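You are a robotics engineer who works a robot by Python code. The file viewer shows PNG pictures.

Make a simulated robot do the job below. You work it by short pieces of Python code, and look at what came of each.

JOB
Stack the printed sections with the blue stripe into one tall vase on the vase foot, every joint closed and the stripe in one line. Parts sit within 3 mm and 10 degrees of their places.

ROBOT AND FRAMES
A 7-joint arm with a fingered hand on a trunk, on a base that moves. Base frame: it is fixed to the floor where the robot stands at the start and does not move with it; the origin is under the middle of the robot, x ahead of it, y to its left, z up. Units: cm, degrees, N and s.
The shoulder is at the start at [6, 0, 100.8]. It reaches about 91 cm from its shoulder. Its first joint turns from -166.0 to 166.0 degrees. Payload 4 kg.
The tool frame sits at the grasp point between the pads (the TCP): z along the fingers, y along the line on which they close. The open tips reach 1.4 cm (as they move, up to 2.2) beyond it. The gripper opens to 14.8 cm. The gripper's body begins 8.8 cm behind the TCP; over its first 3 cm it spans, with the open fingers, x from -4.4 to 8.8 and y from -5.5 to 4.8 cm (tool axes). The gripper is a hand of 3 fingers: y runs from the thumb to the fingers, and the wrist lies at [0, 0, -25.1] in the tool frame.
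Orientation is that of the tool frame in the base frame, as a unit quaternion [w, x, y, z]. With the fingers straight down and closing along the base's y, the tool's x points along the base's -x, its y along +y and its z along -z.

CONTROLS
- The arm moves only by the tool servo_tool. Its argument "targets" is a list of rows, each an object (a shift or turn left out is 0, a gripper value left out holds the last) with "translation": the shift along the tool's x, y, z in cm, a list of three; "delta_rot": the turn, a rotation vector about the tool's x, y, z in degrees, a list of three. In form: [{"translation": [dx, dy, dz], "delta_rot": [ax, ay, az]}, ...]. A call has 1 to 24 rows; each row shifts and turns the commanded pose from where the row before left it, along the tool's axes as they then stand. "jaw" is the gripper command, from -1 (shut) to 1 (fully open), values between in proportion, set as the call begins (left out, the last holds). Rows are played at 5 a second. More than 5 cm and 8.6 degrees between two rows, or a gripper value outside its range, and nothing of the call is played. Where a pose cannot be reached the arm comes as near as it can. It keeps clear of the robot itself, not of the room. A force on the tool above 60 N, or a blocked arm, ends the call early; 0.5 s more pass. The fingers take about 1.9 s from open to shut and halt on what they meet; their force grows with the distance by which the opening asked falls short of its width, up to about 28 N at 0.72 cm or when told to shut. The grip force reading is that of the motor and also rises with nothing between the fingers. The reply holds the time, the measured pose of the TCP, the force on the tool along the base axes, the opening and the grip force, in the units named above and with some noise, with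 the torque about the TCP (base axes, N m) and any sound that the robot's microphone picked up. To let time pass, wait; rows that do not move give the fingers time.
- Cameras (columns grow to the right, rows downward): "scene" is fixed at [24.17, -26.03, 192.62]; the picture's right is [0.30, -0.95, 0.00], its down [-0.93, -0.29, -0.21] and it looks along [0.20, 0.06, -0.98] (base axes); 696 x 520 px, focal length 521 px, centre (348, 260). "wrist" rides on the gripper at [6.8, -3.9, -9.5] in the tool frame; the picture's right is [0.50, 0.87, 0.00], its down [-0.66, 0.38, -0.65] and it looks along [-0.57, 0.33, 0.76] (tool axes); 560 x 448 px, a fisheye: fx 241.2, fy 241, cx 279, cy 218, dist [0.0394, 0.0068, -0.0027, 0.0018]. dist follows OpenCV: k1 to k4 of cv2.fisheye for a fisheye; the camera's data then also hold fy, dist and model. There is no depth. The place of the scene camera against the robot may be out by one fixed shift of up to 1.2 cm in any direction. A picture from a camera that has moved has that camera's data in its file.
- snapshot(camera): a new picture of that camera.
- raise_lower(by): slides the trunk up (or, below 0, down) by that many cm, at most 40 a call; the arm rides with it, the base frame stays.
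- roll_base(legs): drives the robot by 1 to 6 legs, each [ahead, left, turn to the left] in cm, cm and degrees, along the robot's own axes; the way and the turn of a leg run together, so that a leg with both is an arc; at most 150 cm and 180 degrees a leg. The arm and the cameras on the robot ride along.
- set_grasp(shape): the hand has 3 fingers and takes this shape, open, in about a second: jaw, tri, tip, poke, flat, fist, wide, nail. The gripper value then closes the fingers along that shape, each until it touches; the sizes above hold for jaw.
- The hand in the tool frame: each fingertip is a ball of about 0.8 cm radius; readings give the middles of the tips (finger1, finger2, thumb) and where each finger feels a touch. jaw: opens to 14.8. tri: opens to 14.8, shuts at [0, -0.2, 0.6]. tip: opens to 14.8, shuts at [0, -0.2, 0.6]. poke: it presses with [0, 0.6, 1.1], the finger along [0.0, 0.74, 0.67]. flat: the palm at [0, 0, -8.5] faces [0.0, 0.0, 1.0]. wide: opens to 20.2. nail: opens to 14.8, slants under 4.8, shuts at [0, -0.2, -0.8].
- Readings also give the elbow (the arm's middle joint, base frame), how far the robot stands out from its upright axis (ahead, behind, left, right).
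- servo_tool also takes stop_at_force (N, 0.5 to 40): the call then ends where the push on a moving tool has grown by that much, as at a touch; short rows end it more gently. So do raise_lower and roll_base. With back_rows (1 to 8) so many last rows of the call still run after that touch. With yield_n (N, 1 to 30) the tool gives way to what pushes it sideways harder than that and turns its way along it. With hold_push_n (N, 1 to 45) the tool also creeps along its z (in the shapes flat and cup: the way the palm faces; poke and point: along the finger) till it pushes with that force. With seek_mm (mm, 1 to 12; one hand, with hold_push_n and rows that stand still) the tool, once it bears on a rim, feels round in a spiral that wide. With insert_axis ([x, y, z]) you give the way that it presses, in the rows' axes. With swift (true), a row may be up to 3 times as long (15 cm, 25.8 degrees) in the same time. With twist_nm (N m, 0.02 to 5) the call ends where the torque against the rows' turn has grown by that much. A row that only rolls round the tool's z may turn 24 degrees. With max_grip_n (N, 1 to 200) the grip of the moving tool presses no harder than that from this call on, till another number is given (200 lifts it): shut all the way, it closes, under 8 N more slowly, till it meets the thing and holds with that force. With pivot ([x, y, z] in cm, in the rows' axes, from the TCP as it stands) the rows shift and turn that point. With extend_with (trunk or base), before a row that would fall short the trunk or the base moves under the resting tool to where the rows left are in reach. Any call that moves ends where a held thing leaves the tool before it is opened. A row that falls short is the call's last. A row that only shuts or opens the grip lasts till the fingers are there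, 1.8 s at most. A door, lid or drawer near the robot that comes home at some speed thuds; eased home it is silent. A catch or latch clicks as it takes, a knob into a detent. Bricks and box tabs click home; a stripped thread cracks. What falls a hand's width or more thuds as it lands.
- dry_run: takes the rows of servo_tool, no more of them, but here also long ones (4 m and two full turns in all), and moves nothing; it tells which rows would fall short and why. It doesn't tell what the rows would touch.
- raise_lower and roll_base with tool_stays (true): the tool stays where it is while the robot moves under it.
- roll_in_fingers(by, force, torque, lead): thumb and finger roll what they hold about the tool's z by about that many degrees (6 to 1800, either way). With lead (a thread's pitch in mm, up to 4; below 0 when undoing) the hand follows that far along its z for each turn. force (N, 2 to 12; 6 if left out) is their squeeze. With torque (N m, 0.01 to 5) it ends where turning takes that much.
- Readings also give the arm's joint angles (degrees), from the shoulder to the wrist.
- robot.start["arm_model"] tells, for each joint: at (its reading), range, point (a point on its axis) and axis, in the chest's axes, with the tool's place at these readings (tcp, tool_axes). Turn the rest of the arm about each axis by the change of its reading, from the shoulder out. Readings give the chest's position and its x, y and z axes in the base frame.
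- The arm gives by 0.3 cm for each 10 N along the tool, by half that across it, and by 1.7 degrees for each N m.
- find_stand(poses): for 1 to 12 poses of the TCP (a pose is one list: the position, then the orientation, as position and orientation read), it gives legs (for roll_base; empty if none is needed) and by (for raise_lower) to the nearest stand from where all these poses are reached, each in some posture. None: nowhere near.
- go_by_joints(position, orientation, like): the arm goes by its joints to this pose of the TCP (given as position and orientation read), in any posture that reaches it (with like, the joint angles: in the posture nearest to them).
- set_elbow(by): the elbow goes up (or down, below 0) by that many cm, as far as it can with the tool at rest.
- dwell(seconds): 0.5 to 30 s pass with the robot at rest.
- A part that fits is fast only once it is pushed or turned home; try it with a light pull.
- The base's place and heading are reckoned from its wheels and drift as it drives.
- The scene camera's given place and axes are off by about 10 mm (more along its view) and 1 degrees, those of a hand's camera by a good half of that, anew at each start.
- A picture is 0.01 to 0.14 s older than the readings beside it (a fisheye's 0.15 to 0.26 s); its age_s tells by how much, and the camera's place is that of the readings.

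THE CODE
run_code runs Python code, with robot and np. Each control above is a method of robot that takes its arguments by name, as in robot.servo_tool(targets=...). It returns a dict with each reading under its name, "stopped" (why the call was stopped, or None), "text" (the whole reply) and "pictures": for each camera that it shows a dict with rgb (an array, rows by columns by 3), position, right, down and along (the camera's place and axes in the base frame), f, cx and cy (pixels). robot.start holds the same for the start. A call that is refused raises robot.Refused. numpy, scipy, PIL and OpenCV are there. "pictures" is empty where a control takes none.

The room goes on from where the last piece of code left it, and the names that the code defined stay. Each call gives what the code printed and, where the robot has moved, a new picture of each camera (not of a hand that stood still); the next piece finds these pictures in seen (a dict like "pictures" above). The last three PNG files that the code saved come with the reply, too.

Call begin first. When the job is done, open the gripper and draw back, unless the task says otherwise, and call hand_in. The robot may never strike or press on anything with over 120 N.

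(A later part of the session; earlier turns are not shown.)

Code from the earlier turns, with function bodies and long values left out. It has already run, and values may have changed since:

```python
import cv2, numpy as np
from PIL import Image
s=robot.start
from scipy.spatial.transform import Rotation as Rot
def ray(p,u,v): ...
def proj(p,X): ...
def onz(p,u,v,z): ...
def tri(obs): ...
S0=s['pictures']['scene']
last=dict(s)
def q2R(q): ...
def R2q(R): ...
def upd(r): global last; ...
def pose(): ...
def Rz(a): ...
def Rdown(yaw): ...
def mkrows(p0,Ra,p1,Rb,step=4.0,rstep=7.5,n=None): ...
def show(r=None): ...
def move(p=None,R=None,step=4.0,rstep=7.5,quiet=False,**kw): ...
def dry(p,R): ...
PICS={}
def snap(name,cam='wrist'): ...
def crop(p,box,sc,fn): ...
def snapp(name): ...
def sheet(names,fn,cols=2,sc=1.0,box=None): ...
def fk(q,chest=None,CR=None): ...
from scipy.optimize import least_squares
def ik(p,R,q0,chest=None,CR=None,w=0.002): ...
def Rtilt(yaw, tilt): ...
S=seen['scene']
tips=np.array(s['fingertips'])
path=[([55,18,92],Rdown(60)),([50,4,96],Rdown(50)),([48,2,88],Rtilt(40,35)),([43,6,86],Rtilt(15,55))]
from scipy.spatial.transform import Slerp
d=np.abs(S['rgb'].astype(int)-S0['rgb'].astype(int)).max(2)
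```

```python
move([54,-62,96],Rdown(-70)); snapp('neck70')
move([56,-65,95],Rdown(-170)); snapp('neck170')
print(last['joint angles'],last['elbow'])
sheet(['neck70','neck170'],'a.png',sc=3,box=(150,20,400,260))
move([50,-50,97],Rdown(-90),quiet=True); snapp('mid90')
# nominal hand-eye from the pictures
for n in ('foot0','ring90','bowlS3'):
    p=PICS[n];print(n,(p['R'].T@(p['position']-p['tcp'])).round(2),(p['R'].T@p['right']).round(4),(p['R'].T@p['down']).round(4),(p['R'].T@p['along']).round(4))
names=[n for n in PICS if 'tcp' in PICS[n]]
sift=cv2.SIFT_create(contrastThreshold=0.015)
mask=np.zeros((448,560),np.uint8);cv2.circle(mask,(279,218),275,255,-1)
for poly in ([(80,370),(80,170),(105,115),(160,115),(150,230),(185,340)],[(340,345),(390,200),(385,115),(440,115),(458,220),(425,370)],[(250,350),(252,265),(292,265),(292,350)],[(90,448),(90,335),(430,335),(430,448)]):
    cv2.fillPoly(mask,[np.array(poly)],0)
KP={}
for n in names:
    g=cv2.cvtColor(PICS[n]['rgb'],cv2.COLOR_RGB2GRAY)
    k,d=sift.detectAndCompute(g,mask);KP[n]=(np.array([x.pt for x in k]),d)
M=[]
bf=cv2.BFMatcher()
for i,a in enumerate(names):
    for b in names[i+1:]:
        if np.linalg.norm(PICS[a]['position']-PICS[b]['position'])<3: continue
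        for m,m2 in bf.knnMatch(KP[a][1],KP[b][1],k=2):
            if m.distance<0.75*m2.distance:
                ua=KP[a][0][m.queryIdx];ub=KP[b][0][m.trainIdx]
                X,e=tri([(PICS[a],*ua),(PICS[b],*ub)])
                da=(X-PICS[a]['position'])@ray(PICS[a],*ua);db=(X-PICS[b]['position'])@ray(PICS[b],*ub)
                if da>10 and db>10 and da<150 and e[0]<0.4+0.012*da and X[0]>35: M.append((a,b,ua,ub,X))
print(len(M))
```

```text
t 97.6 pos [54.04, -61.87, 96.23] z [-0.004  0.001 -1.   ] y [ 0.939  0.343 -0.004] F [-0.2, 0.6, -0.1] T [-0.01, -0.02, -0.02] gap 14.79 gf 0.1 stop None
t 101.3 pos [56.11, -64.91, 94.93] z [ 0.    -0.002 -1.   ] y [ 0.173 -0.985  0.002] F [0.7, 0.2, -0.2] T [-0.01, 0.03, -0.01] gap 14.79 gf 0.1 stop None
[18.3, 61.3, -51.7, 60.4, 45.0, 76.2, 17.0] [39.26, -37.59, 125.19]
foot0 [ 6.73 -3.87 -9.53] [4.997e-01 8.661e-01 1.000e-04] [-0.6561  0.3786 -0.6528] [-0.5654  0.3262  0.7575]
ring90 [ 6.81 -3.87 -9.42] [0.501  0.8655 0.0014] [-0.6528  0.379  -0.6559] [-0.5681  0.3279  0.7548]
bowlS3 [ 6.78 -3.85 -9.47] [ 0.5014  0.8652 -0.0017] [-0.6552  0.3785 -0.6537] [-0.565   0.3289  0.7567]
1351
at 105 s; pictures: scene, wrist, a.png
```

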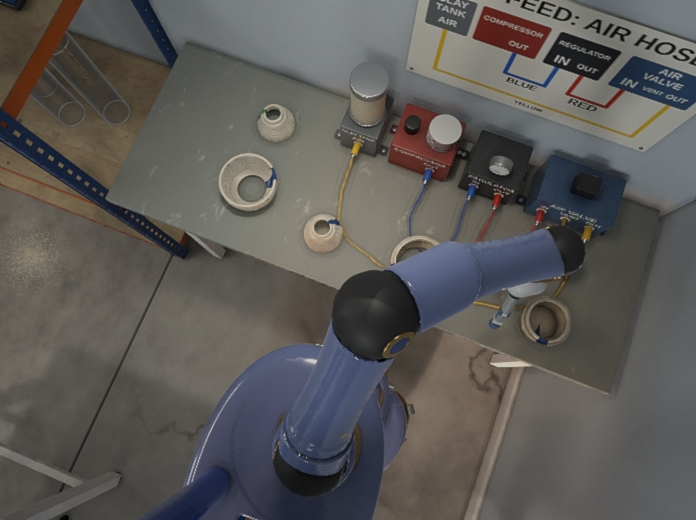

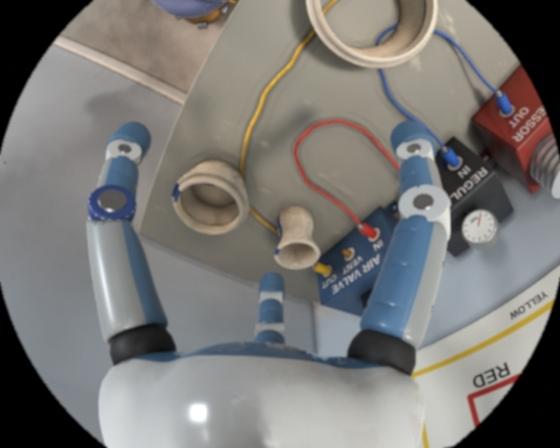

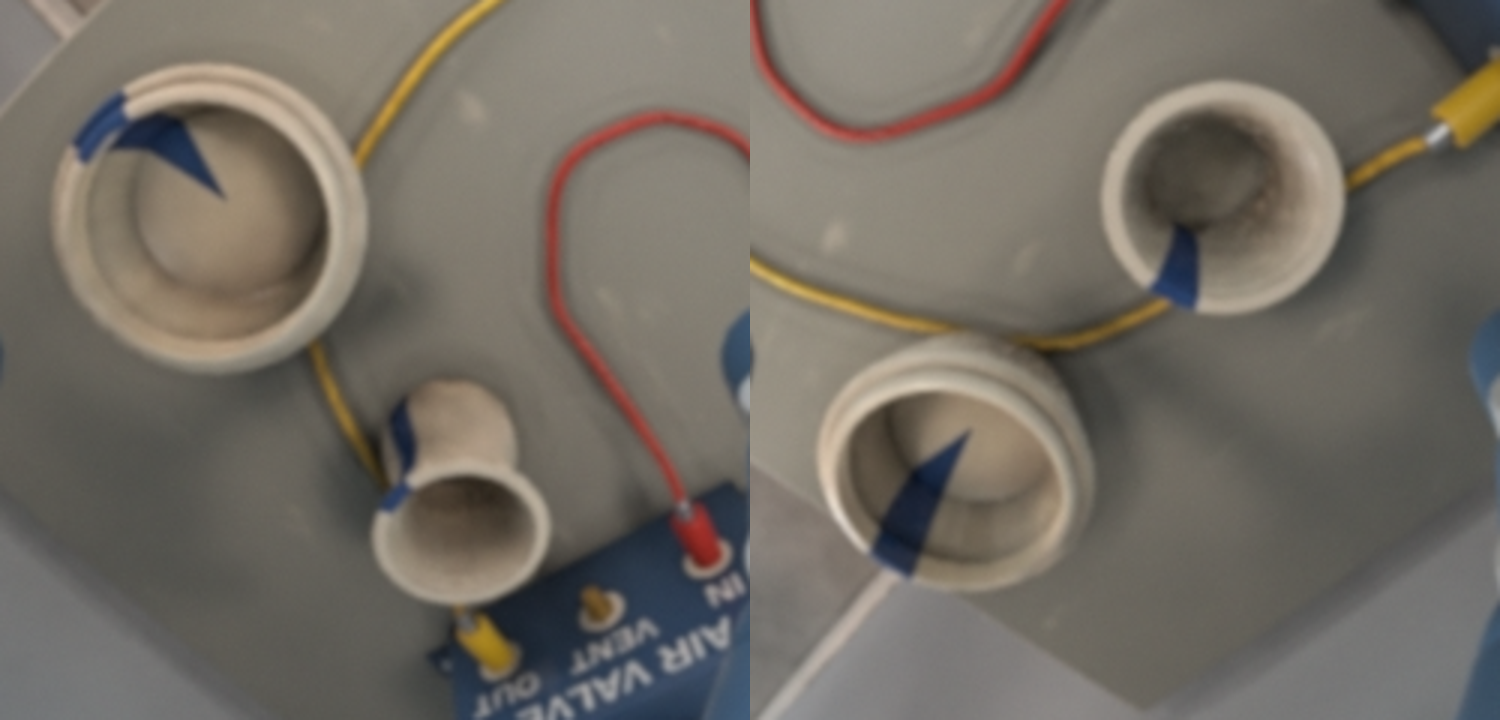

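```python
def camR(p): return np.stack([p['right'],p['down'],p['along']],1)
def cal(p,x=None):
    x=HE if x is None else x
    C=camR(p); C2=C@Rot.from_rotvec(np.radians(x[:3])).as_matrix()
    q=dict(p); q['position']=p['position']+C@x[3:6]; q['right'],q['down'],q['along']=C2.T
    return q
M=[m for m in M if not (m[0].startswith('bowl') and np.hypot(m[4][0]-57,m[4][1]-13)<12)]
Ca=np.array([camR(PICS[m[0]]) for m in M]);Cb=np.array([camR(PICS[m[1]]) for m in M])
Pa=np.array([PICS[m[0]]['position'] for m in M]);Pb=np.array([PICS[m[1]]['position'] for m in M])
da=np.array([camR(PICS[m[0]]).T@ray(PICS[m[0]],*m[2]) for m in M]);db=np.array([camR(PICS[m[1]]).T@ray(PICS[m[1]],*m[3]) for m in M])
def res(x):
    dR=Rot.from_rotvec(np.radians(x[:3])).as_matrix()
    a=np.einsum('nij,nj->ni',Ca,da@dR.T);b=np.einsum('nij,nj->ni',Cb,db@dR.T)
    B=(Pb+Cb@x[3:6])-(Pa+Ca@x[3:6]);B/=np.linalg.norm(B,axis=1)[:,None]
    na=np.cross(B,a);nb=np.cross(B,b)
    e=np.einsum('ni,ni->n',na,b)/np.sqrt((na**2).sum(1)+(nb**2).sum(1))
    return e*241
r=least_squares(res,np.zeros(6),loss='cauchy',f_scale=0.7)
HE=r.x;print(HE.round(3),np.median(np.abs(res(np.zeros(6)))),np.median(np.abs(res(HE))))
J=r.jac;print(np.sqrt(np.diag(np.linalg.inv(J.T@J))).round(3))
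obs=[('foot0',262,132),('foot90',276.25,139.75),('foot180',284.5,126.25),('foot260',273.75,119),('neck70',150+226/3-.5,20+199/3-.5),('neck170',150+220/3-.5,20+429/3-.5)]
print(tri([(PICS[n],u,v) for n,u,v in obs]));print(tri([(cal(PICS[n]),u,v) for n,u,v in obs]))
Xs=np.array([tri([(cal(PICS[m[0]]),*m[2]),(cal(PICS[m[1]]),*m[3])])[0] for m in M])
ok=(np.abs(res(HE))<0.7)&(Xs[:,2]<79)&(Xs[:,2]>72)
print(np.histogram(Xs[ok,2],bins=np.arange(73,79.1,0.25)))
```

```text
[-0.469  0.149 -0.167  0.478  0.318 -1.331] 1.8174923027676229 0.5084638470036625
[0.062 0.05  0.035 0.03  0.045 0.031]
(array([ 47.74175505, -63.73841408,  79.04168336]), [np.float64(0.5455263299159322), np.float64(0.5145617708404144), np.float64(0.4496059932353371), np.float64(0.5726186612232581), np.float64(0.26403174280590735), np.float64(0.43944540023217155)])
(array([ 47.77380708, -63.78962214,  79.03479241]), [np.float64(0.07575040369877391), np.float64(0.07273627999607636), np.float64(0.04138015497543315), np.float64(0.15492826148950292), np.float64(0.08512314569765271), np.float64(0.18734642114484723)])
(array([ 0,  0,  0,  0,  1,  0,  1,  0,  0,  0,  1,  1,  0,  0,  0,  0,  0,
        5,  2,  7, 18, 13, 11,  4]), array([73.  , 73.25, 73.5 , 73.75, 74.  , 74.25, 74.5 , 74.75, 75.  ,
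       75.25, 75.5 , 75.75, 76.  , 76.25, 76.5 , 76.75, 77.  , 77.25,
       77.5 , 77.75, 78.  , 78.25, 78.5 , 78.75, 79.  ]))
at 105 s; pictures: none, as the robot has not moved
```

```python
def overlay(n,circles=(),pts=(),box=None,sc=4,c=True):
    p=PICS[n] if isinstance(n,str) else n
    pc=cal(p) if (c and p.get('model')) else p
    x0,y0,x1,y1=box
    im=np.array(Image.fromarray(p['rgb']).crop(box).resize((int((x1-x0)*sc),int((y1-y0)*sc)),Image.BICUBIC))
    a=np.linspace(0,2*np.pi,90)
    for (cx,cy,z,r) in circles:
        uv=proj(pc,np.stack([cx+r*np.cos(a),cy+r*np.sin(a),z+0*a],1))
        for u,v in uv: cv2.circle(im,(int(round((u+.5-x0)*sc)),int(round((v+.5-y0)*sc))),1,(255,0,0),-1)
    for X in pts:
        u,v=proj(pc,X)[0]; cv2.drawMarker(im,(int(round((u+.5-x0)*sc)),int(round((v+.5-y0)*sc))),(0,255,0),cv2.MARKER_CROSS,10,1)
    return im
p=PICS['foot0']
T=p['tcp']+tips@p['R'].T
print(proj(p,T).round(1),proj(cal(p),T).round(1), np.linalg.norm(T-cal(p)['position'],axis=1))
Image.fromarray(overlay('foot0',pts=T,box=(80,100,460,320),sc=3.5)).save('a.png')
from scipy.ndimage import map_coordinates, gaussian_filter
def edgefit(views,c0,sign=0,w=3.0,it=4,free=(0,1,2,3),arc=None,minsg=3):
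    c=np.array(c0,float);a=np.linspace(0,2*np.pi,120,endpoint=False)
    def circ(c,a,dr=0): return np.stack([c[0]+(c[3]+dr)*np.cos(a),c[1]+(c[3]+dr)*np.sin(a),c[2]+0*a],1)
    G={n:gaussian_filter(PICS[n]['rgb'].astype(float),(0.6,0.6,0)) for n in views}
    for k in range(it):
        obs=[]
        for n in views:
            pc=cal(PICS[n]);aa=a
            if arc:
                az=np.arctan2(pc['position'][1]-c[1],pc['position'][0]-c[0]);d=np.abs((a-az+np.pi)%(2*np.pi)-np.pi)
                aa=a[(np.degrees(d)>=arc[0])&(np.degrees(d)<=arc[1])]
            uv=proj(pc,circ(c,aa));t=proj(pc,circ(c,aa+0.01))-uv;t/=np.linalg.norm(t,axis=1)[:,None]
            nn=np.stack([t[:,1],-t[:,0]],1);o=proj(pc,circ(c,aa,0.1))-uv;nn*=np.sign((nn*o).sum(1))[:,None]
            ss=np.arange(-w,w+.01,0.25)
            P=uv[:,None]+nn[:,None]*ss[None,:,None]
            prof=np.stack([map_coordinates(G[n][...,ch],[P[...,1],P[...,0]],order=3,mode='nearest') for ch in range(3)],-1)
            g=np.gradient(prof,axis=1)*4
            sc=np.linalg.norm(g,axis=2)/1.73 if sign==0 else sign*g.mean(2)
            j=sc.argmax(1);good=(j>0)&(j<len(ss)-1)&(sc.max(1)>minsg)
            obs.append((pc,aa[good],(uv+nn*ss[j][:,None])[good],nn[good]))
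        def f(x):
            cc=c.copy();cc[list(free)]=x
            return np.concatenate([((proj(pc,circ(cc,aa))-e)*nn).sum(1) for pc,aa,e,nn in obs if len(aa)])
        r=least_squares(f,c[list(free)],loss='cauchy',f_scale=0.5);c[list(free)]=r.x
        w=max(1.75,w*0.7)
    return c.round(2),round(float(np.median(np.abs(r.fun))),2),len(r.fun)
# rough values from stripe corners
def tt(obs): 
    X,e=tri([(cal(PICS[n]),u,v) for n,u,v in obs]);return X.round(2),np.round(e,2)
print('bowl stripe corner',tt([('bowl0',170+30/3.4-.5,40+381/3.4-.5),('bowl90',170+(1106-748)/3.4-.5,40+627/3.4-.5),('bowl180',170+688/3.4-.5,40+(952-680)/3.4-.5),('bowlm60',170+(895-748)/3.4-.5,40+(765-680)/3.4-.5)]))
print('bowl stripe corner',tt([('bowl0',170+66/3.4-.5,40+478/3.4-.5),('bowl90',170+(1206-748)/3.4-.5,40+625/3.4-.5),('bowl180',170+672/3.4-.5,40+(1067-680)/3.4-.5),('bowlm60',170+(796-748)/3.4-.5,40+(857-680)/3.4-.5)]))
print('foot stripe corner',tt([('foot0',190+354/4-.5,55+148/4-.5),('foot90',190+(835-720)/4-.5,55+358/4-.5),('neck70',150+73/3-.5,20+143/3-.5)]))
print('foot stripe corner',tt([('foot0',190+461/4-.5,55+218/4-.5),('foot90',190+(887-720)/4-.5,55+259/4-.5),('neck70',150+121/3-.5,20+92/3-.5)]))
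print('ring stripe corner',tt([('ring0',180+418/2.6-.5,40+239/2.6-.5),('ring90',180+(708-520)/2.6-.5,40+106/2.6-.5),('ring180',180+(1126-1040)/2.6-.5,40+322/2.6-.5)]))
```

```text
[[423.9 139.4]
 [279.3 290.2]
 [132.4 139.4]] [[402.2 138.7]
 [272.7 279.7]
 [138.4 139.6]] [13.80723677 20.09975405 14.26304275]
bowl stripe corner (array([60.22, 10.91, 83.05]), array([0.15, 1.26, 1.48, 0.78]))
bowl stripe corner (array([60.23, 12.94, 86.85]), array([0.25, 0.94, 0.86, 0.62]))
foot stripe corner (array([ 42.83, -64.92,  83.11]), array([0.07, 0.15, 0.12]))
foot stripe corner (array([ 42.93, -62.5 ,  83.19]), array([0.04, 0.06, 0.02]))
ring stripe corner (array([ 46.99, -30.03,  83.94]), array([0.14, 0.14, 0.1 ]))
at 105 s; pictures: a.png
```

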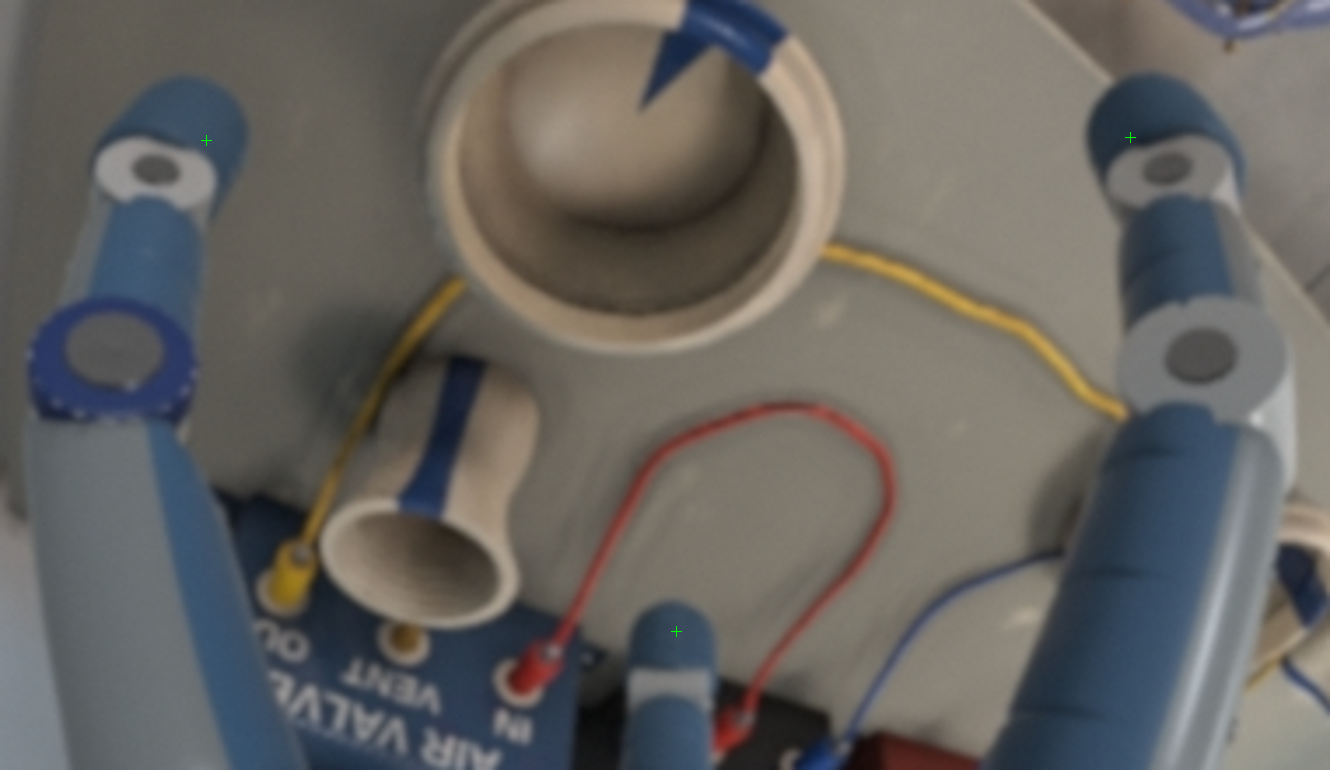

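```python
Z=[{'translation':[0,0,0],'delta_rot':[0,0,0]}]
def grip(j,n=1,**kw):
    r=upd(robot.servo_tool(targets=Z*n,jaw=j,**kw));return r
move([45,-48,92],Rdown(-90))
for j in (0.6,0.2,-0.3,-0.7,-0.95):
    r=grip(j,3);print(j,r['finger_gap'],r['fingertips'],r['grip_force']);snapp(f'j{j}')
sheet([f'j{j}' for j in (0.6,0.2,-0.3,-0.7)],'a.png',sc=1.2)
move([45,-48,83],Rdown(-90))
r=move([45,-48,77.5],Rdown(-90),step=0.25,stop_at_force=2.5)
print(r['text'])
r=upd(robot.dwell(seconds=0.6));print(r['position'],r['mean force'])
move([45,-48,90],Rdown(-90))
```

```text
t 105.9 pos [44.64, -48.1, 92.1] z [-0.001  0.004 -1.   ] y [ 1.    -0.003 -0.001] F [0.2, 0.0, 0.2] T [0.0, 0.03, -0.03] gap 14.79 gf 0.2 stop None
0.6 11.24 [[5.79, 3.23, 0.62], [-5.79, 3.27, 0.66], [0.0, -6.66, 0.67]] 0.1
0.2 8.9 [[4.5, 2.62, 0.6], [-4.52, 2.55, 0.62], [-0.05, -5.33, 0.54]] 0.1
-0.3 5.17 [[2.92, 1.67, 0.64], [-2.88, 1.74, 0.56], [-0.02, -3.38, 0.57]] 0.0
-0.7 2.36 [[1.61, 0.93, 0.62], [-1.6, 0.85, 0.61], [-0.08, -1.96, 0.57]] 0.1
-0.95 0.4 [[0.78, 0.53, 0.63], [-0.83, 0.44, 0.55], [0.08, -0.99, 0.61]] 0.0
t 117.8 pos [45.33, -48.08, 82.85] z [ 0.003  0.    -1.   ] y [1.    0.008 0.003] F [-0.1, 0.0, -0.2] T [-0.01, 0.0, 0.0] gap 0.37 gf 0.0 stop None
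t 121.5 pos [45.08, -47.89, 79.58] z [ 0.006 -0.003 -1.   ] y [ 1.    -0.001  0.006] F [-0.6, 0.0, 0.9] T [-0.02, -0.02, 0.04] gap 0.49 gf 0.0 stop stopped in row 16: the force on the tool changed by as much as was asked; the commanded pose now lies on the row's line, as far along as the tool got
time_s: 121.5
position: [45.08, -47.89, 79.58]
orientation: [0.003, 0.708, 0.707, 0.001]
ft_force: [-0.6, 0.0, 0.9]
torque: [-0.02, -0.02, 0.04]
finger_gap: 0.49
grip_force: 0.0
shape: jaw
fingertips: [[0.91, 0.54, 0.65], [-0.94, 0.52, 0.66], [-0.03, -0.94, 0.63]]
touch: [[0.82, 0.24, 1.52], [-0.84, 0.32, 1.55], -]
joint angles: [11.2, 46.1, -27.2, 115.9, 44.4, 28.3, -71.4]
elbow: [36.56, -32.05, 131.84]
joints allow a turn about the tool's z of: [260.0, -190.0]
trunk travel left (down, up): [-54.3, 4.7]
robot x, y, heading: [4.83, -24.97, 0.2]
stands out: [44.8, 32.2, 31.8, 31.8]
chest position: [5.08, -25.13, 110.74]
chest axes: [[1.0, -0.0006, 0.0], [0.0006, 1.0, 0.0], [0.0, 0.0, 1.0]]
stopped in row 16: the force on the tool changed by as much as was asked; the commanded pose now lies on the row's line, as far along as the tool got
[45.19, -47.92, 79.47] [-0.11, 0.19, 1.24]
t 123.7 pos [45.0, -47.99, 89.84] z [-0.001 -0.004 -1.   ] y [ 1.    -0.003 -0.001] F [0.0, -0.1, 0.1] T [0.02, -0.02, 0.03] gap 0.46 gf 0.0 stop None
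at 124 s; pictures: scene, wrist, a.png
```

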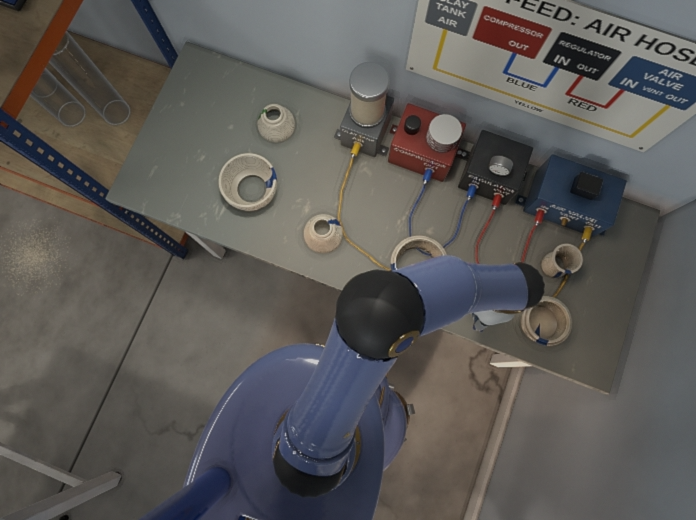

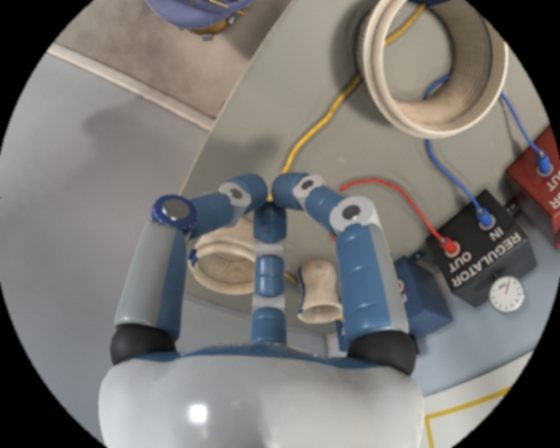

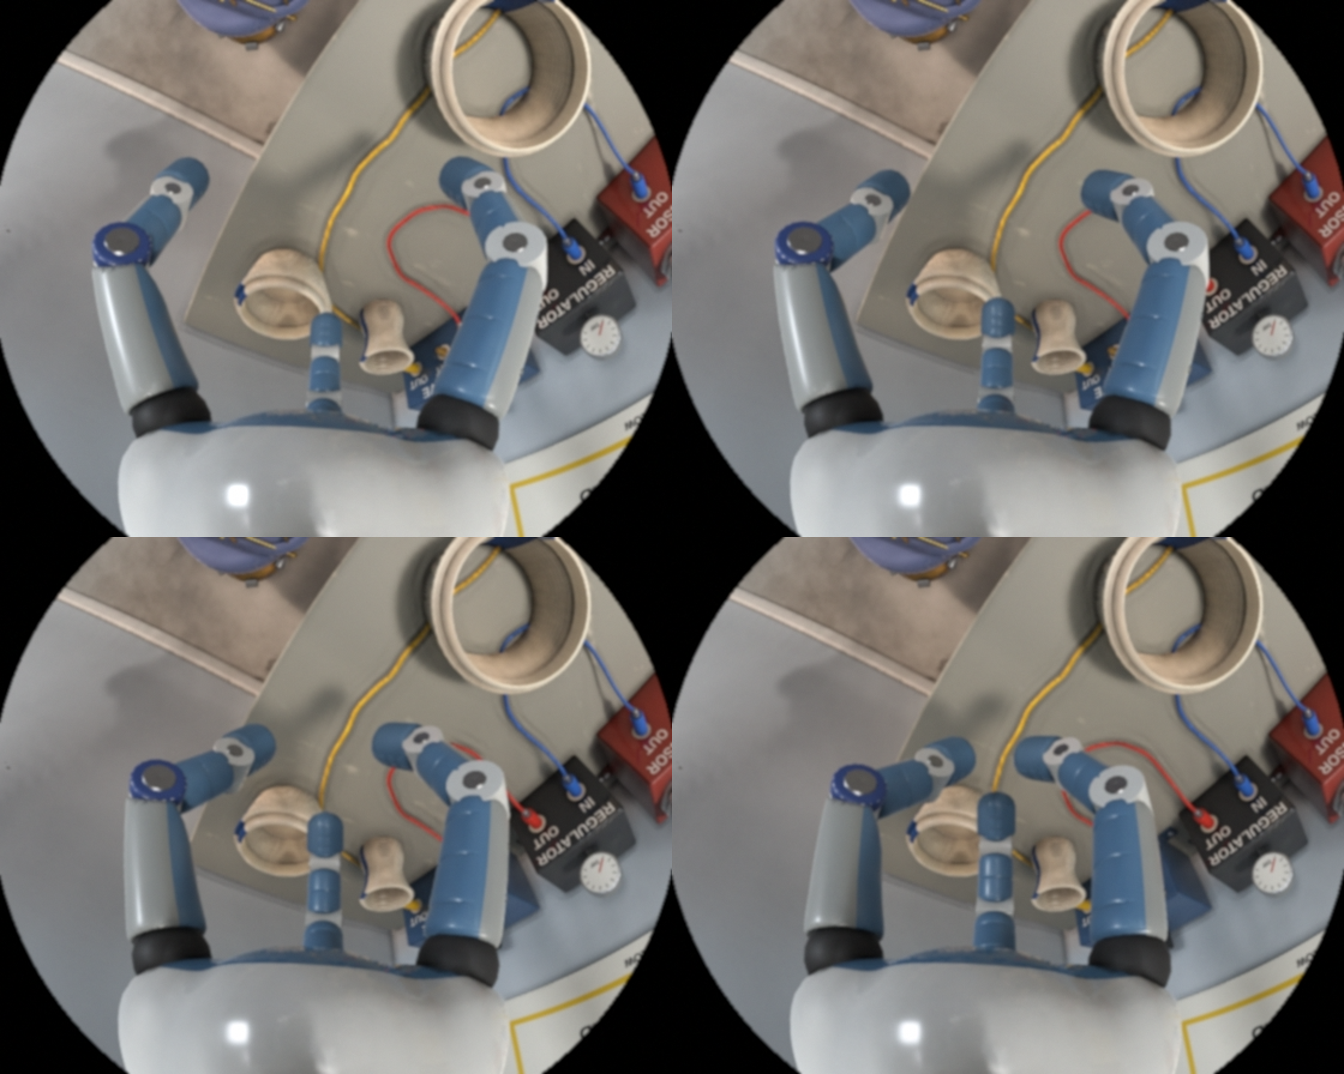

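```python
grip(1,2)
TZ=78.0
def fitpts(obs,c0):
    # obs: (name,u,v) points on one horizontal circle
    def f(c):
        return [np.hypot(*(onz(cal(PICS[n]),u,v,c[2])[:2]-c[:2]))-c[3] for n,u,v in obs]
    r=least_squares(f,c0);return r.x.round(2),np.abs(r.fun).max().round(2)
def px(n,pts,box,sc,off=(0,0)): return [(n,box[0]+(u-off[0])/sc-.5,box[1]+(v-off[1])/sc-.5) for u,v in pts]
b=(170,40);sc=3.4
o=px('bowl0',[(30,381),(66,478),(290,605),(540,380)],b,sc)+px('bowl90',[(890,410),(1106,627),(1206,625),(1400,405)],b,sc,(748,0))+px('bowl180',[(142,980),(420,1234),(688,952),(420,725)],b,sc,(0,680))+px('bowlm60',[(895,765),(1030,732),(1296,1000),(796,857)],b,sc,(748,680))
cb,e=fitpts(o,[57,18,85,6]);print('bowl rim',cb,e)
BV=['bowl0','bowl90','bowl180','bowlm60']
cb=edgefit(BV,cb,sign=-1,arc=(50,180));print(cb);cb=cb[0]
print('inner',edgefit(BV,cb-[0,0,0,0.5],sign=1,w=2));
o=px('bowl0',[(190,320),(295,217),(406,315),(300,420)],b,sc)+px('bowl90',[(1031,345),(1140,245),(1253,345),(1140,443)],b,sc,(748,0))+px('bowl180',[(296,935),(410,827),(527,935),(410,1047)],b,sc,(0,680))+px('bowlm60',[(923,940),(1035,833),(1154,940),(1040,1050)],b,sc,(748,680))
print('bowl hole',fitpts(o,[57,18,79,3]))
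b=(190,55);sc=4
o=px('foot0',[(270,134),(354,148),(461,218),(526,360),(48,370)],b,sc)+px('foot90',[(1070,178),(887,259),(835,358),(825,400),(1318,395)],b,sc,(720,0))+px('foot180',[(130,970),(385,733),(643,975)],b,sc,(0,640))+px('foot260',[(788,930),(1050,695),(1311,940)],b,sc,(720,640))
cf,e=fitpts(o,[47.8,-63.8,83,5]);print('foot step',cf,e)
FV=['foot0','foot90','foot180','foot260']
print(edgefit(FV,cf,sign=-1,arc=(0,110),w=2))
o=px('foot0',[(280,584),(160,552),(400,563)],b,sc)+px('foot90',[(1070,614),(950,583),(1200,578)],b,sc,(720,0))+px('foot180',[(390,1204),(270,1175)],b,sc,(0,640))+px('foot260',[(1050,1180),(920,1140)],b,sc,(720,640))
b=(180,40);sc=2.6
o=px('ring0',[(220,78),(418,239),(40,260),(90,138),(350,125)],b,sc)+px('ring90',[(708,106),(810,103),(578,270),(956,265)],b,sc,(520,0))+px('ring180',[(1305,69),(1112,260),(1498,250),(1420,103)],b,sc,(1040,0))
cr,e=fitpts(o,[51,-34,84,5.7]);print('ring step',cr,e)
RV=['ring0','ring90','ring180'];print(edgefit(RV,cr,sign=-1,arc=(0,110),w=2))
o=px('cone0',[(243,657),(122,775),(367,778)],b,sc,(0,520))+px('cone90',[(775,642),(652,765),(903,768)],b,sc,(520,520))+px('cone180',[(1285,622),(1162,745),(1400,685)],b,sc,(1040,520))
def fitz(obs,z,c0):
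    f=lambda c:[np.hypot(*(onz(cal(PICS[n]),u,v,z)[:2]-c[:2]))-c[2] for n,u,v in obs]
    r=least_squares(f,c0);return r.x.round(2),np.abs(r.fun).max().round(2)
print('cone base',fitpts(o,[52,-12,78,4.3]))
o=px('cone0',[(240,793),(184,840),(296,840)],b,sc,(0,520))+px('cone90',[(775,778),(718,822),(835,825)],b,sc,(520,520))+px('cone180',[(1285,748),(1226,800)],b,sc,(1040,520))
print('cone lip inner',fitpts(o,[52,-12,83,1.5]))
b=(150,20);sc=3
o=px('neck70',[(372,535),(550,525),(462,606),(460,460)],b,sc)+px('neck170',[(1102,200),(1347,200),(1225,80),(1225,315)],b,sc,(750,0))
cn,e=fitpts(o,[60,-68,87,2.9]);print('neck top',cn,e)
print(edgefit(['neck70','neck170','foot0','foot260','neckS1'],cn,sign=-1,arc=(40,180),w=2))
```

```text
bowl rim [56.82 17.07 84.93  6.38] 0.17
(array([56.87, 17.09, 84.81,  6.4 ]), 0.26, 259)
inner (array([56.87, 17.08, 84.9 ,  5.82]), 0.26, 383)
bowl hole (array([56.85, 17.05, 79.34,  3.34]), np.float64(0.1))
foot step [ 47.94 -63.79  83.17   5.23] 0.29
(array([ 47.88, -63.85,  83.25,   5.23]), 0.48, 239)
ring step [ 51.46 -34.49  83.71   6.32] 0.13
(array([ 51.37, -34.41,  83.8 ,   6.28]), 0.25, 132)
cone base (array([ 52.58, -11.75,  79.17,   4.53]), np.float64(0.11))
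cone lip inner (array([ 52.65, -11.8 ,  84.13,   1.73]), np.float64(0.11))
neck top [ 61.62 -64.    85.8    3.26] 0.06
(array([ 61.59, -64.  ,  85.81,   3.22]), 0.47, 396)
at 126 s; pictures: scene, wrist
```

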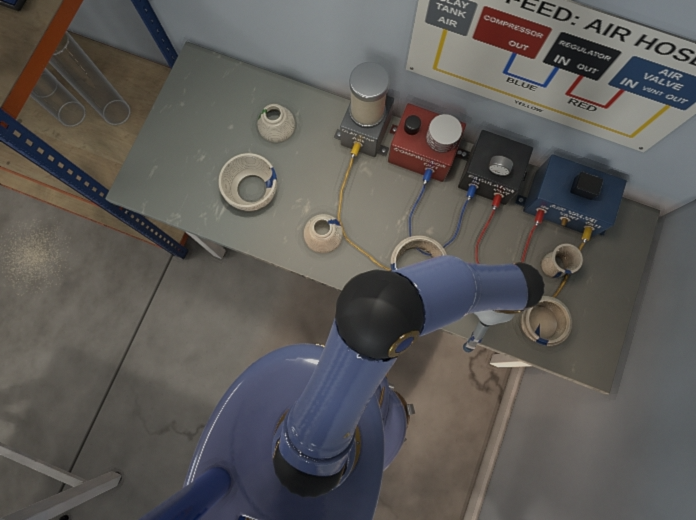

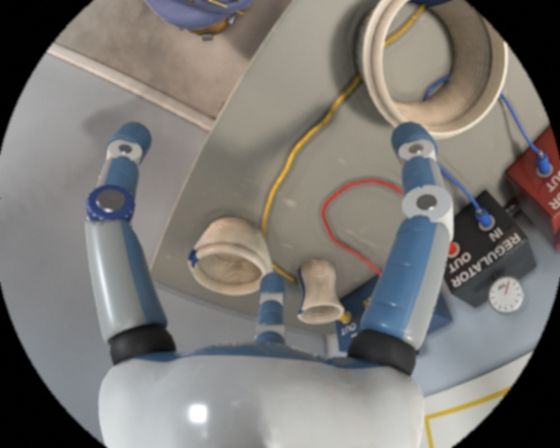

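```python
def rect(n,c,z0=77,z1=87,hw=7.5,ppc=50,grid=True):
    p=PICS[n] if isinstance(n,str) else n
    pc=cal(p);d=np.array([c[0],c[1]])-pc['position'][:2];d/=np.linalg.norm(d);rt=np.array([d[1],-d[0]])
    xs=np.arange(-hw,hw,1/ppc);zs=np.arange(z1,z0,-1/ppc)
    Xg,Zg=np.meshgrid(xs,zs)
    P=np.stack([c[0]+Xg*rt[0],c[1]+Xg*rt[1],Zg],-1).reshape(-1,3)
    uv=proj(pc,P).astype(np.float32).reshape(len(zs),len(xs),2)
    im=cv2.remap(p['rgb'],uv[...,0],uv[...,1],cv2.INTER_CUBIC)
    if grid:
        for z in range(int(np.ceil(z0)),int(z1)+1):
            for x in range(-int(hw),int(hw)+1):
                cv2.circle(im,(int((x+hw)*ppc),int((z1-z)*ppc)),2,(255,0,0) if x else (0,255,0),-1)
            cv2.putText(im,str(z),(2,int((z1-z)*ppc)+4),0,0.45,(255,255,0),1)
    return im
# the shoulder's new place
Sd=onz(PICS['s3'],248,182,85)-onz(S0,206,172,85);print(Sd)
cb2=np.array([56.87,17.09])+Sd[:2];print(cb2)
ims=[rect('bowlS3',cb2),rect('coneS1',(52.62,-11.78)),rect('ringS1',(51.4,-34.45)),rect('footS1',(47.85,-63.82)),rect('neckS1',(61.6,-64)),rect('ringS1',(61.6,-64))]
sheet(ims,'a.png',cols=2)
for n in ('bowlS3','coneS1','ringS1','footS1','neckS1'): print(n,cal(PICS[n])['position'].round(1))
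```

```text
[ 5.84539483e-01 -9.58324705e+00 -1.42108547e-14]
[57.45453948  7.50675295]
bowlS3 [33.  -1.2 85.4]
coneS1 [35.6  0.9 89.5]
ringS1 [ 38.7 -13.1  91.5]
footS1 [ 39.8 -41.2  89.8]
neckS1 [ 40.8 -45.3  94.3]
at 126 s; pictures: a.png
```

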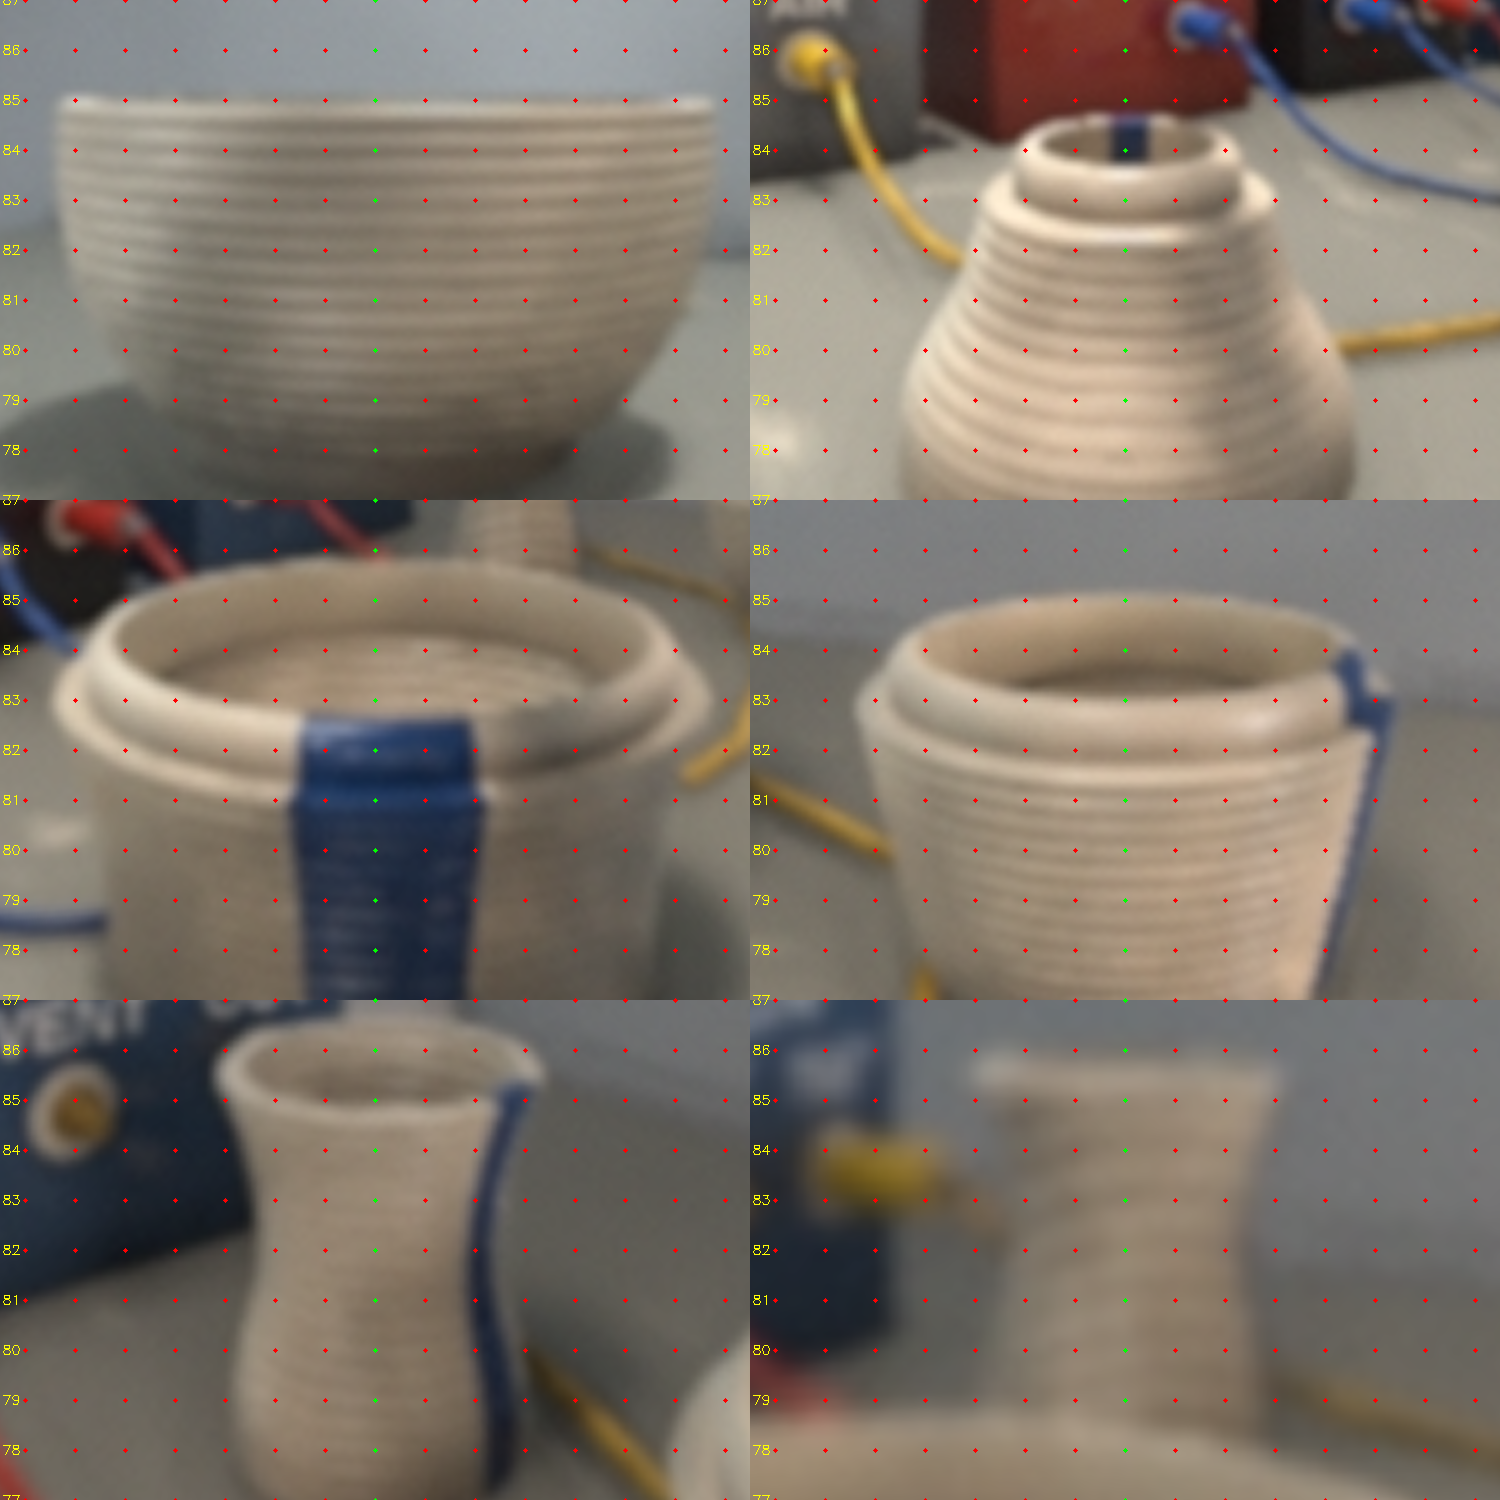

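```python
def stripe(n,c,z,r,verbose=False):
    p=PICS[n] if isinstance(n,str) else n
    pc=cal(p) if p.get('model') else p
    a=np.arange(0,360,0.5);ar=np.radians(a)
    uv=proj(pc,np.stack([c[0]+r*np.cos(ar),c[1]+r*np.sin(ar),z+0*ar],1))
    col=np.stack([map_coordinates(p['rgb'][...,k].astype(float),[uv[:,1],uv[:,0]],order=1) for k in range(3)],1)
    b=(col[:,2]-col[:,0])/(col.sum(1)+30)
    m=b>0.5*(b.max()+np.median(b));i=b.argmax();lo=i;hi=i
    while m[(lo-1)%720] and i-lo<200: lo-=1
    while m[(hi+1)%720] and hi-i<200: hi+=1
    return round((lo+hi)/4%360,1),(hi-lo)/2
cF=np.array([47.85,-63.82]);cR=np.array([51.4,-34.45]);cC=np.array([52.62,-11.78]);cN=np.array([61.6,-64.0])
print('foot',[stripe(n,cF,84.1,4.3) for n in FV+['neck70','neck170']])
print('ring',[stripe(n,cR,84.6,5.45) for n in RV])
print('cone',[stripe(n,cC,84.1,2.0) for n in ['cone0','cone90','cone180']])
print('neck',[stripe(n,cN,85.7,3.0) for n in ['neck70','neck170','foot260']])
print('bowl',[stripe(n,cb,84.9,6.1) for n in BV])
def settle(): return upd(robot.dwell(seconds=0.5))
def goto(p,R,tol=0.07,n=3,**kw):
    p=np.array(p,float)
    r=move(p,R,quiet=True,**kw)
    if r['stopped']: show(); return r
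    for i in range(n):
        settle();pp,RR=pose()
        ea=np.degrees(np.linalg.norm(Rot.from_matrix(RR.T@R).as_rotvec()))
        if np.linalg.norm(pp-p)<tol*1.8 and ea<0.45: break
        r=move(p,R,quiet=True)
    show();return last
move([48,-44,93],Rdown(-88),quiet=True)
goto([*cR,89],Rdown(-88));snapp('ringG')
print(edgefit(['ringG'],[*cR,83.8,6.28],sign=-1,arc=(0,110),w=2,free=(0,1)),stripe('ringG',cR,84.6,5.45))
Image.fromarray(overlay('ringG',[(*cR,83.6,6.33),(*cR,84.6,5.2)],box=(100,40,460,260),sc=3.5)).save('a.png')
```

```text
foot [(np.float64(178.8), np.float64(25.5)), (np.float64(179.2), np.float64(25.5)), (np.float64(178.5), np.float64(24.0)), (np.float64(172.5), np.float64(16.0)), (np.float64(177.5), np.float64(25.0)), (np.float64(176.2), np.float64(23.5))]
ring [(np.float64(120.8), np.float64(24.5)), (np.float64(121.5), np.float64(24.0)), (np.float64(121.2), np.float64(24.5))]
cone [(np.float64(323.8), np.float64(18.5)), (np.float64(321.2), np.float64(19.5)), (np.float64(320.8), np.float64(22.5))]
neck [(np.float64(195.8), np.float64(22.5)), (np.float64(193.8), np.float64(23.5)), (np.float64(196.8), np.float64(23.5))]
bowl [(np.float64(303.2), np.float64(24.5)), (np.float64(303.0), np.float64(24.0)), (np.float64(304.0), np.float64(25.0)), (np.float64(304.0), np.float64(26.0))]
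t 129.3 pos [51.43, -34.47, 89.02] z [ 0.004 -0.001 -1.   ] y [0.999 0.04  0.004] F [-0.2, 0.5, -1.0] T [0.01, 0.02, 0.02] gap 14.63 gf 0.1 stop None
(array([ 51.33, -34.41,  83.8 ,   6.28]), 0.25, 53) (np.float64(122.0), np.float64(25.0))
at 130 s; pictures: scene, wrist, a.png
```

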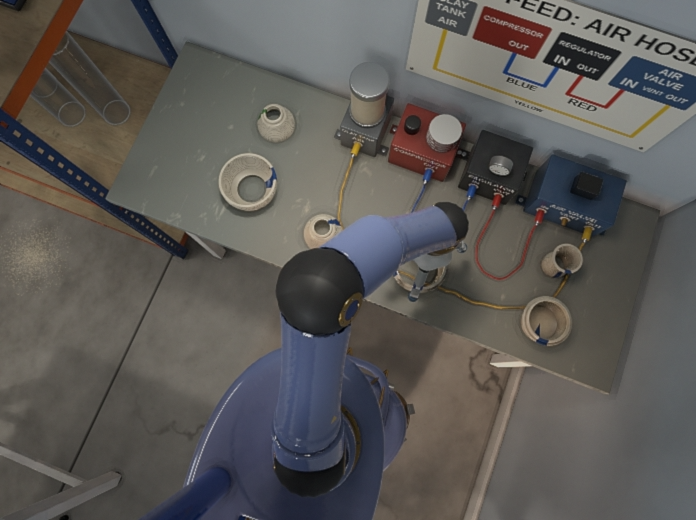

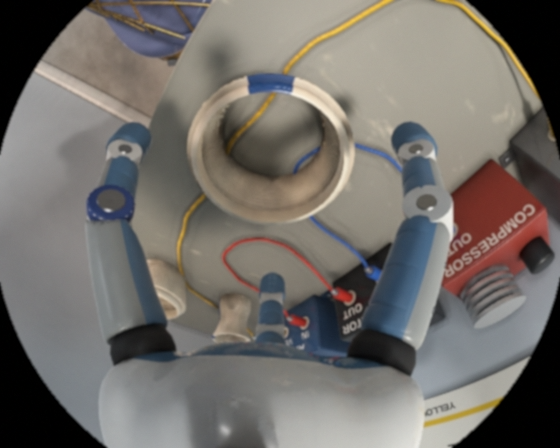

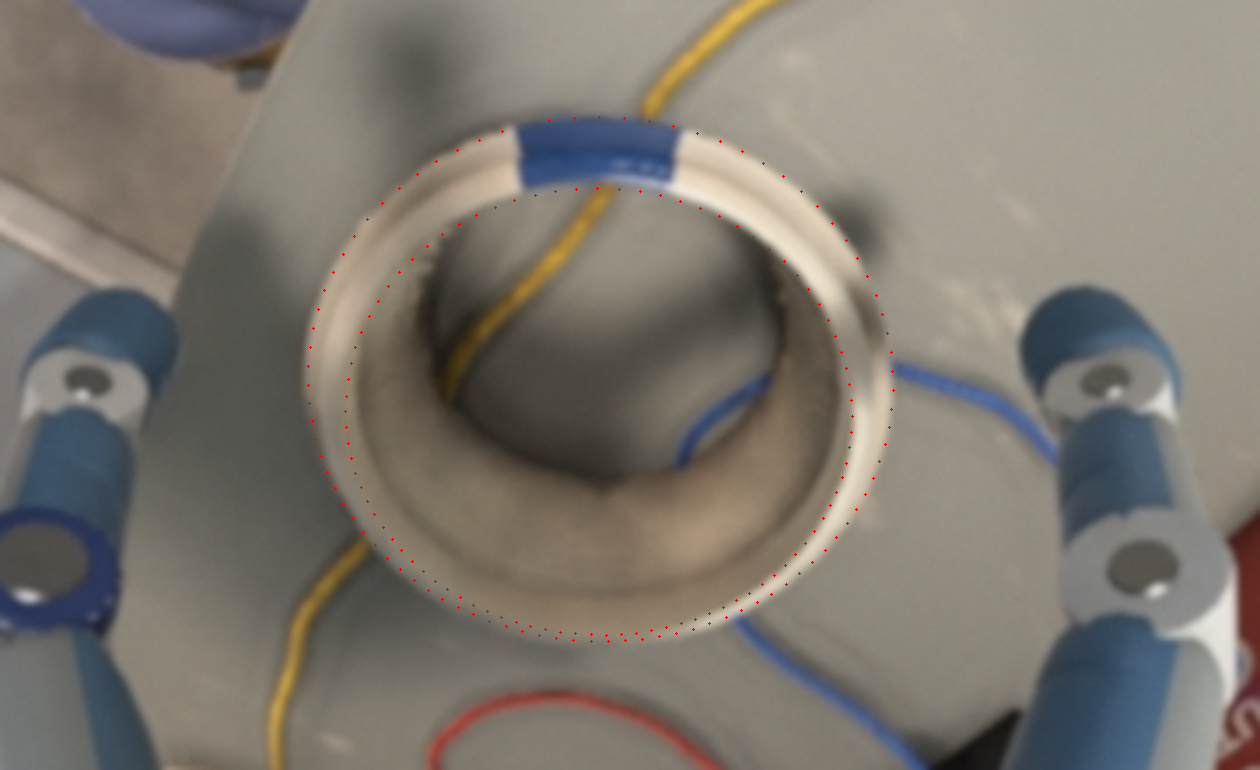

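```python
r=move([*cR,82.0],Rdown(-88),step=0.6,stop_at_force=4)
if not r['stopped']:
    goto([*cR,82.0],Rdown(-88))
    F0=settle()['mean force'];print('F0',F0)
    r=grip(-1,2,max_grip_n=12);print(r['text'])
    r=settle();print(r['text'])
    snapp('ringH0')
```

```text
t 132.9 pos [51.39, -34.63, 82.09] z [-0.007 -0.002 -1.   ] y [ 0.999  0.031 -0.007] F [-0.4, -0.4, -0.2] T [0.04, 0.0, -0.02] gap 14.63 gf 0.1 stop None
t 135.0 pos [51.35, -34.37, 81.97] z [ 0.001 -0.001 -1.   ] y [0.999 0.04  0.001] F [-0.3, -0.2, 0.1] T [0.01, 0.02, -0.02] gap 14.63 gf 0.0 stop None
F0 [0.17, 0.06, 0.21]
time_s: 137.4
position: [51.35, -34.38, 81.97]
orientation: [0.002, 0.694, 0.72, 0.001]
ft_force: [-1.4, -0.2, 0.6]
mean force: [-0.14, -0.2, -0.12]
torque: [0.03, -0.07, -0.01]
finger_gap: 11.26
grip_force: 12.0
shape: jaw
fingertips: [[5.49, 3.08, 0.57], [-5.43, 3.29, 0.52], [-0.06, -6.53, 0.54]]
touch: [[4.93, 2.88, 0.45], [-5.62, 3.16, -1.62], [0.03, -6.12, -1.72]]
joint angles: [-11.3, 43.2, -29.5, 115.5, 40.3, 31.5, -49.1]
elbow: [36.54, -22.02, 132.96]
joints allow a turn about the tool's z of: [240.0, -210.0]
trunk travel left (down, up): [-54.3, 4.7]
robot x, y, heading: [4.83, -24.97, 0.2]
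stands out: [52.0, 32.2, 31.8, 31.8]
chest position: [5.08, -25.13, 110.74]
chest axes: [[1.0, -0.0006, -0.0001], [0.0006, 1.0, 0.0], [0.0001, 0.0, 1.0]]
time_s: 137.9
position: [51.36, -34.38, 81.97]
orientation: [0.002, 0.694, 0.72, 0.001]
ft_force: [-0.3, -0.9, -0.7]
mean force: [0.12, -0.2, 0.06]
torque: [0.02, -0.1, -0.03]
finger_gap: 11.11
grip_force: 12.3
shape: jaw
fingertips: [[5.31, 3.16, 0.59], [-5.43, 3.29, 0.52], [0.0, -6.62, 0.65]]
touch: [[4.93, 2.84, 0.33], [-5.63, 3.2, -1.59], [0.0, -6.19, -1.75]]
joint angles: [-11.3, 43.2, -29.5, 115.5, 40.3, 31.5, -49.1]
elbow: [36.54, -22.02, 132.96]
trunk travel left (down, up): [-54.3, 4.7]
robot x, y, heading: [4.83, -24.97, 0.2]
stands out: [52.0, 32.2, 31.8, 31.8]
chest position: [5.09, -25.13, 110.74]
chest axes: [[1.0, -0.0006, -0.0001], [0.0006, 1.0, 0.0], [0.0001, 0.0, 1.0]]
at 138 s; pictures: scene, wrist
```

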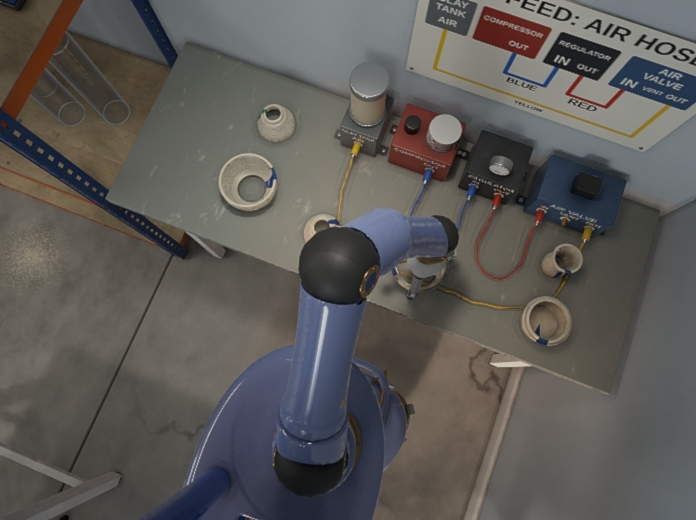

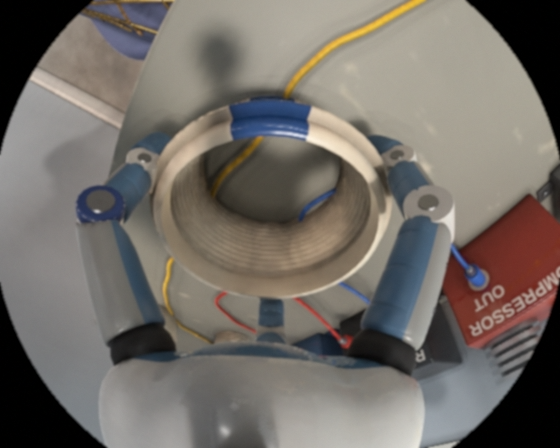

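```python
p0,Ra=pose()
move(p0+[0,0,1.5],Ra,step=0.4);r=settle();print(r['mean force'],r['touch'])
move(p0+[0,0,10],Ra,step=1.5);r=upd(robot.dwell(seconds=1.5));print(r['mean force'],r['torque'],r['touch'],r['fingertips'])
snapp('ringH1')
def tool_cam(n):
    p=PICS[n];q=dict(p);R=p['R']
    # express in a frame with origin at TCP, axes: tool x, -tool y, -tool z (z 'up')
    A=R@np.diag([1,-1,-1.])
    q['position']=A.T@(p['position']-p['tcp'])
    for k in('right','down','along'): q[k]=A.T@p[k]
    PICS[n+'T']=q;return n+'T'
for n in ('ringH0','ringH1'):
    t=tool_cam(n)
    print(edgefit([t],[0,0,2.65,5.15],sign=1,arc=(0,60),w=3,free=(0,1)),edgefit([t],[0,0,1.75,6.33],sign=-1,arc=(0,50),w=3,free=(0,1)),stripe(t,(0,0),2.6,5.45))
sheet([overlay(t,[(0,0,1.65,6.33),(0,0,2.7,5.45)],box=(130,80,410,310),sc=2.8) for t in('ringH0T','ringH1T')],'a.png')
```

```text
t 139.7 pos [51.33, -34.47, 83.43] z [ 0.001 -0.001 -1.   ] y [0.999 0.04  0.001] F [-0.6, -0.7, -2.9] T [-0.03, 0.0, 0.02] gap 11.1 gf 12.5 stop None
[0.13, -0.25, -1.96] [[4.87, 2.88, 0.38], [-5.63, 3.18, -1.66], [-0.16, -6.23, -1.77]]
t 141.8 pos [51.51, -34.48, 91.97] z [ 0.001 -0.001 -1.   ] y [0.999 0.04  0.001] F [-0.6, 0.0, -1.7] T [0.01, 0.03, -0.01] gap 11.1 gf 12.1 stop None
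[0.04, -0.12, -2.0] [0.01, 0.01, -0.02] [[4.89, 2.91, 0.37], [-5.63, 3.06, -1.64], [-0.01, -6.17, -1.79]] [[5.31, 3.16, 0.59], [-5.57, 3.1, 0.51], [-0.01, -6.75, 0.63]]
(array([-0.07,  0.07,  2.65,  5.15]), 0.3, 25) (array([-0.16, -0.  ,  1.75,  6.33]), 0.37, 21) (np.float64(30.0), np.float64(27.0))
(array([0.13, 0.15, 2.65, 5.15]), 0.21, 26) (array([0.01, 0.14, 1.75, 6.33]), 0.21, 26) (np.float64(36.2), np.float64(14.5))
at 144 s; pictures: scene, wrist, a.png
```

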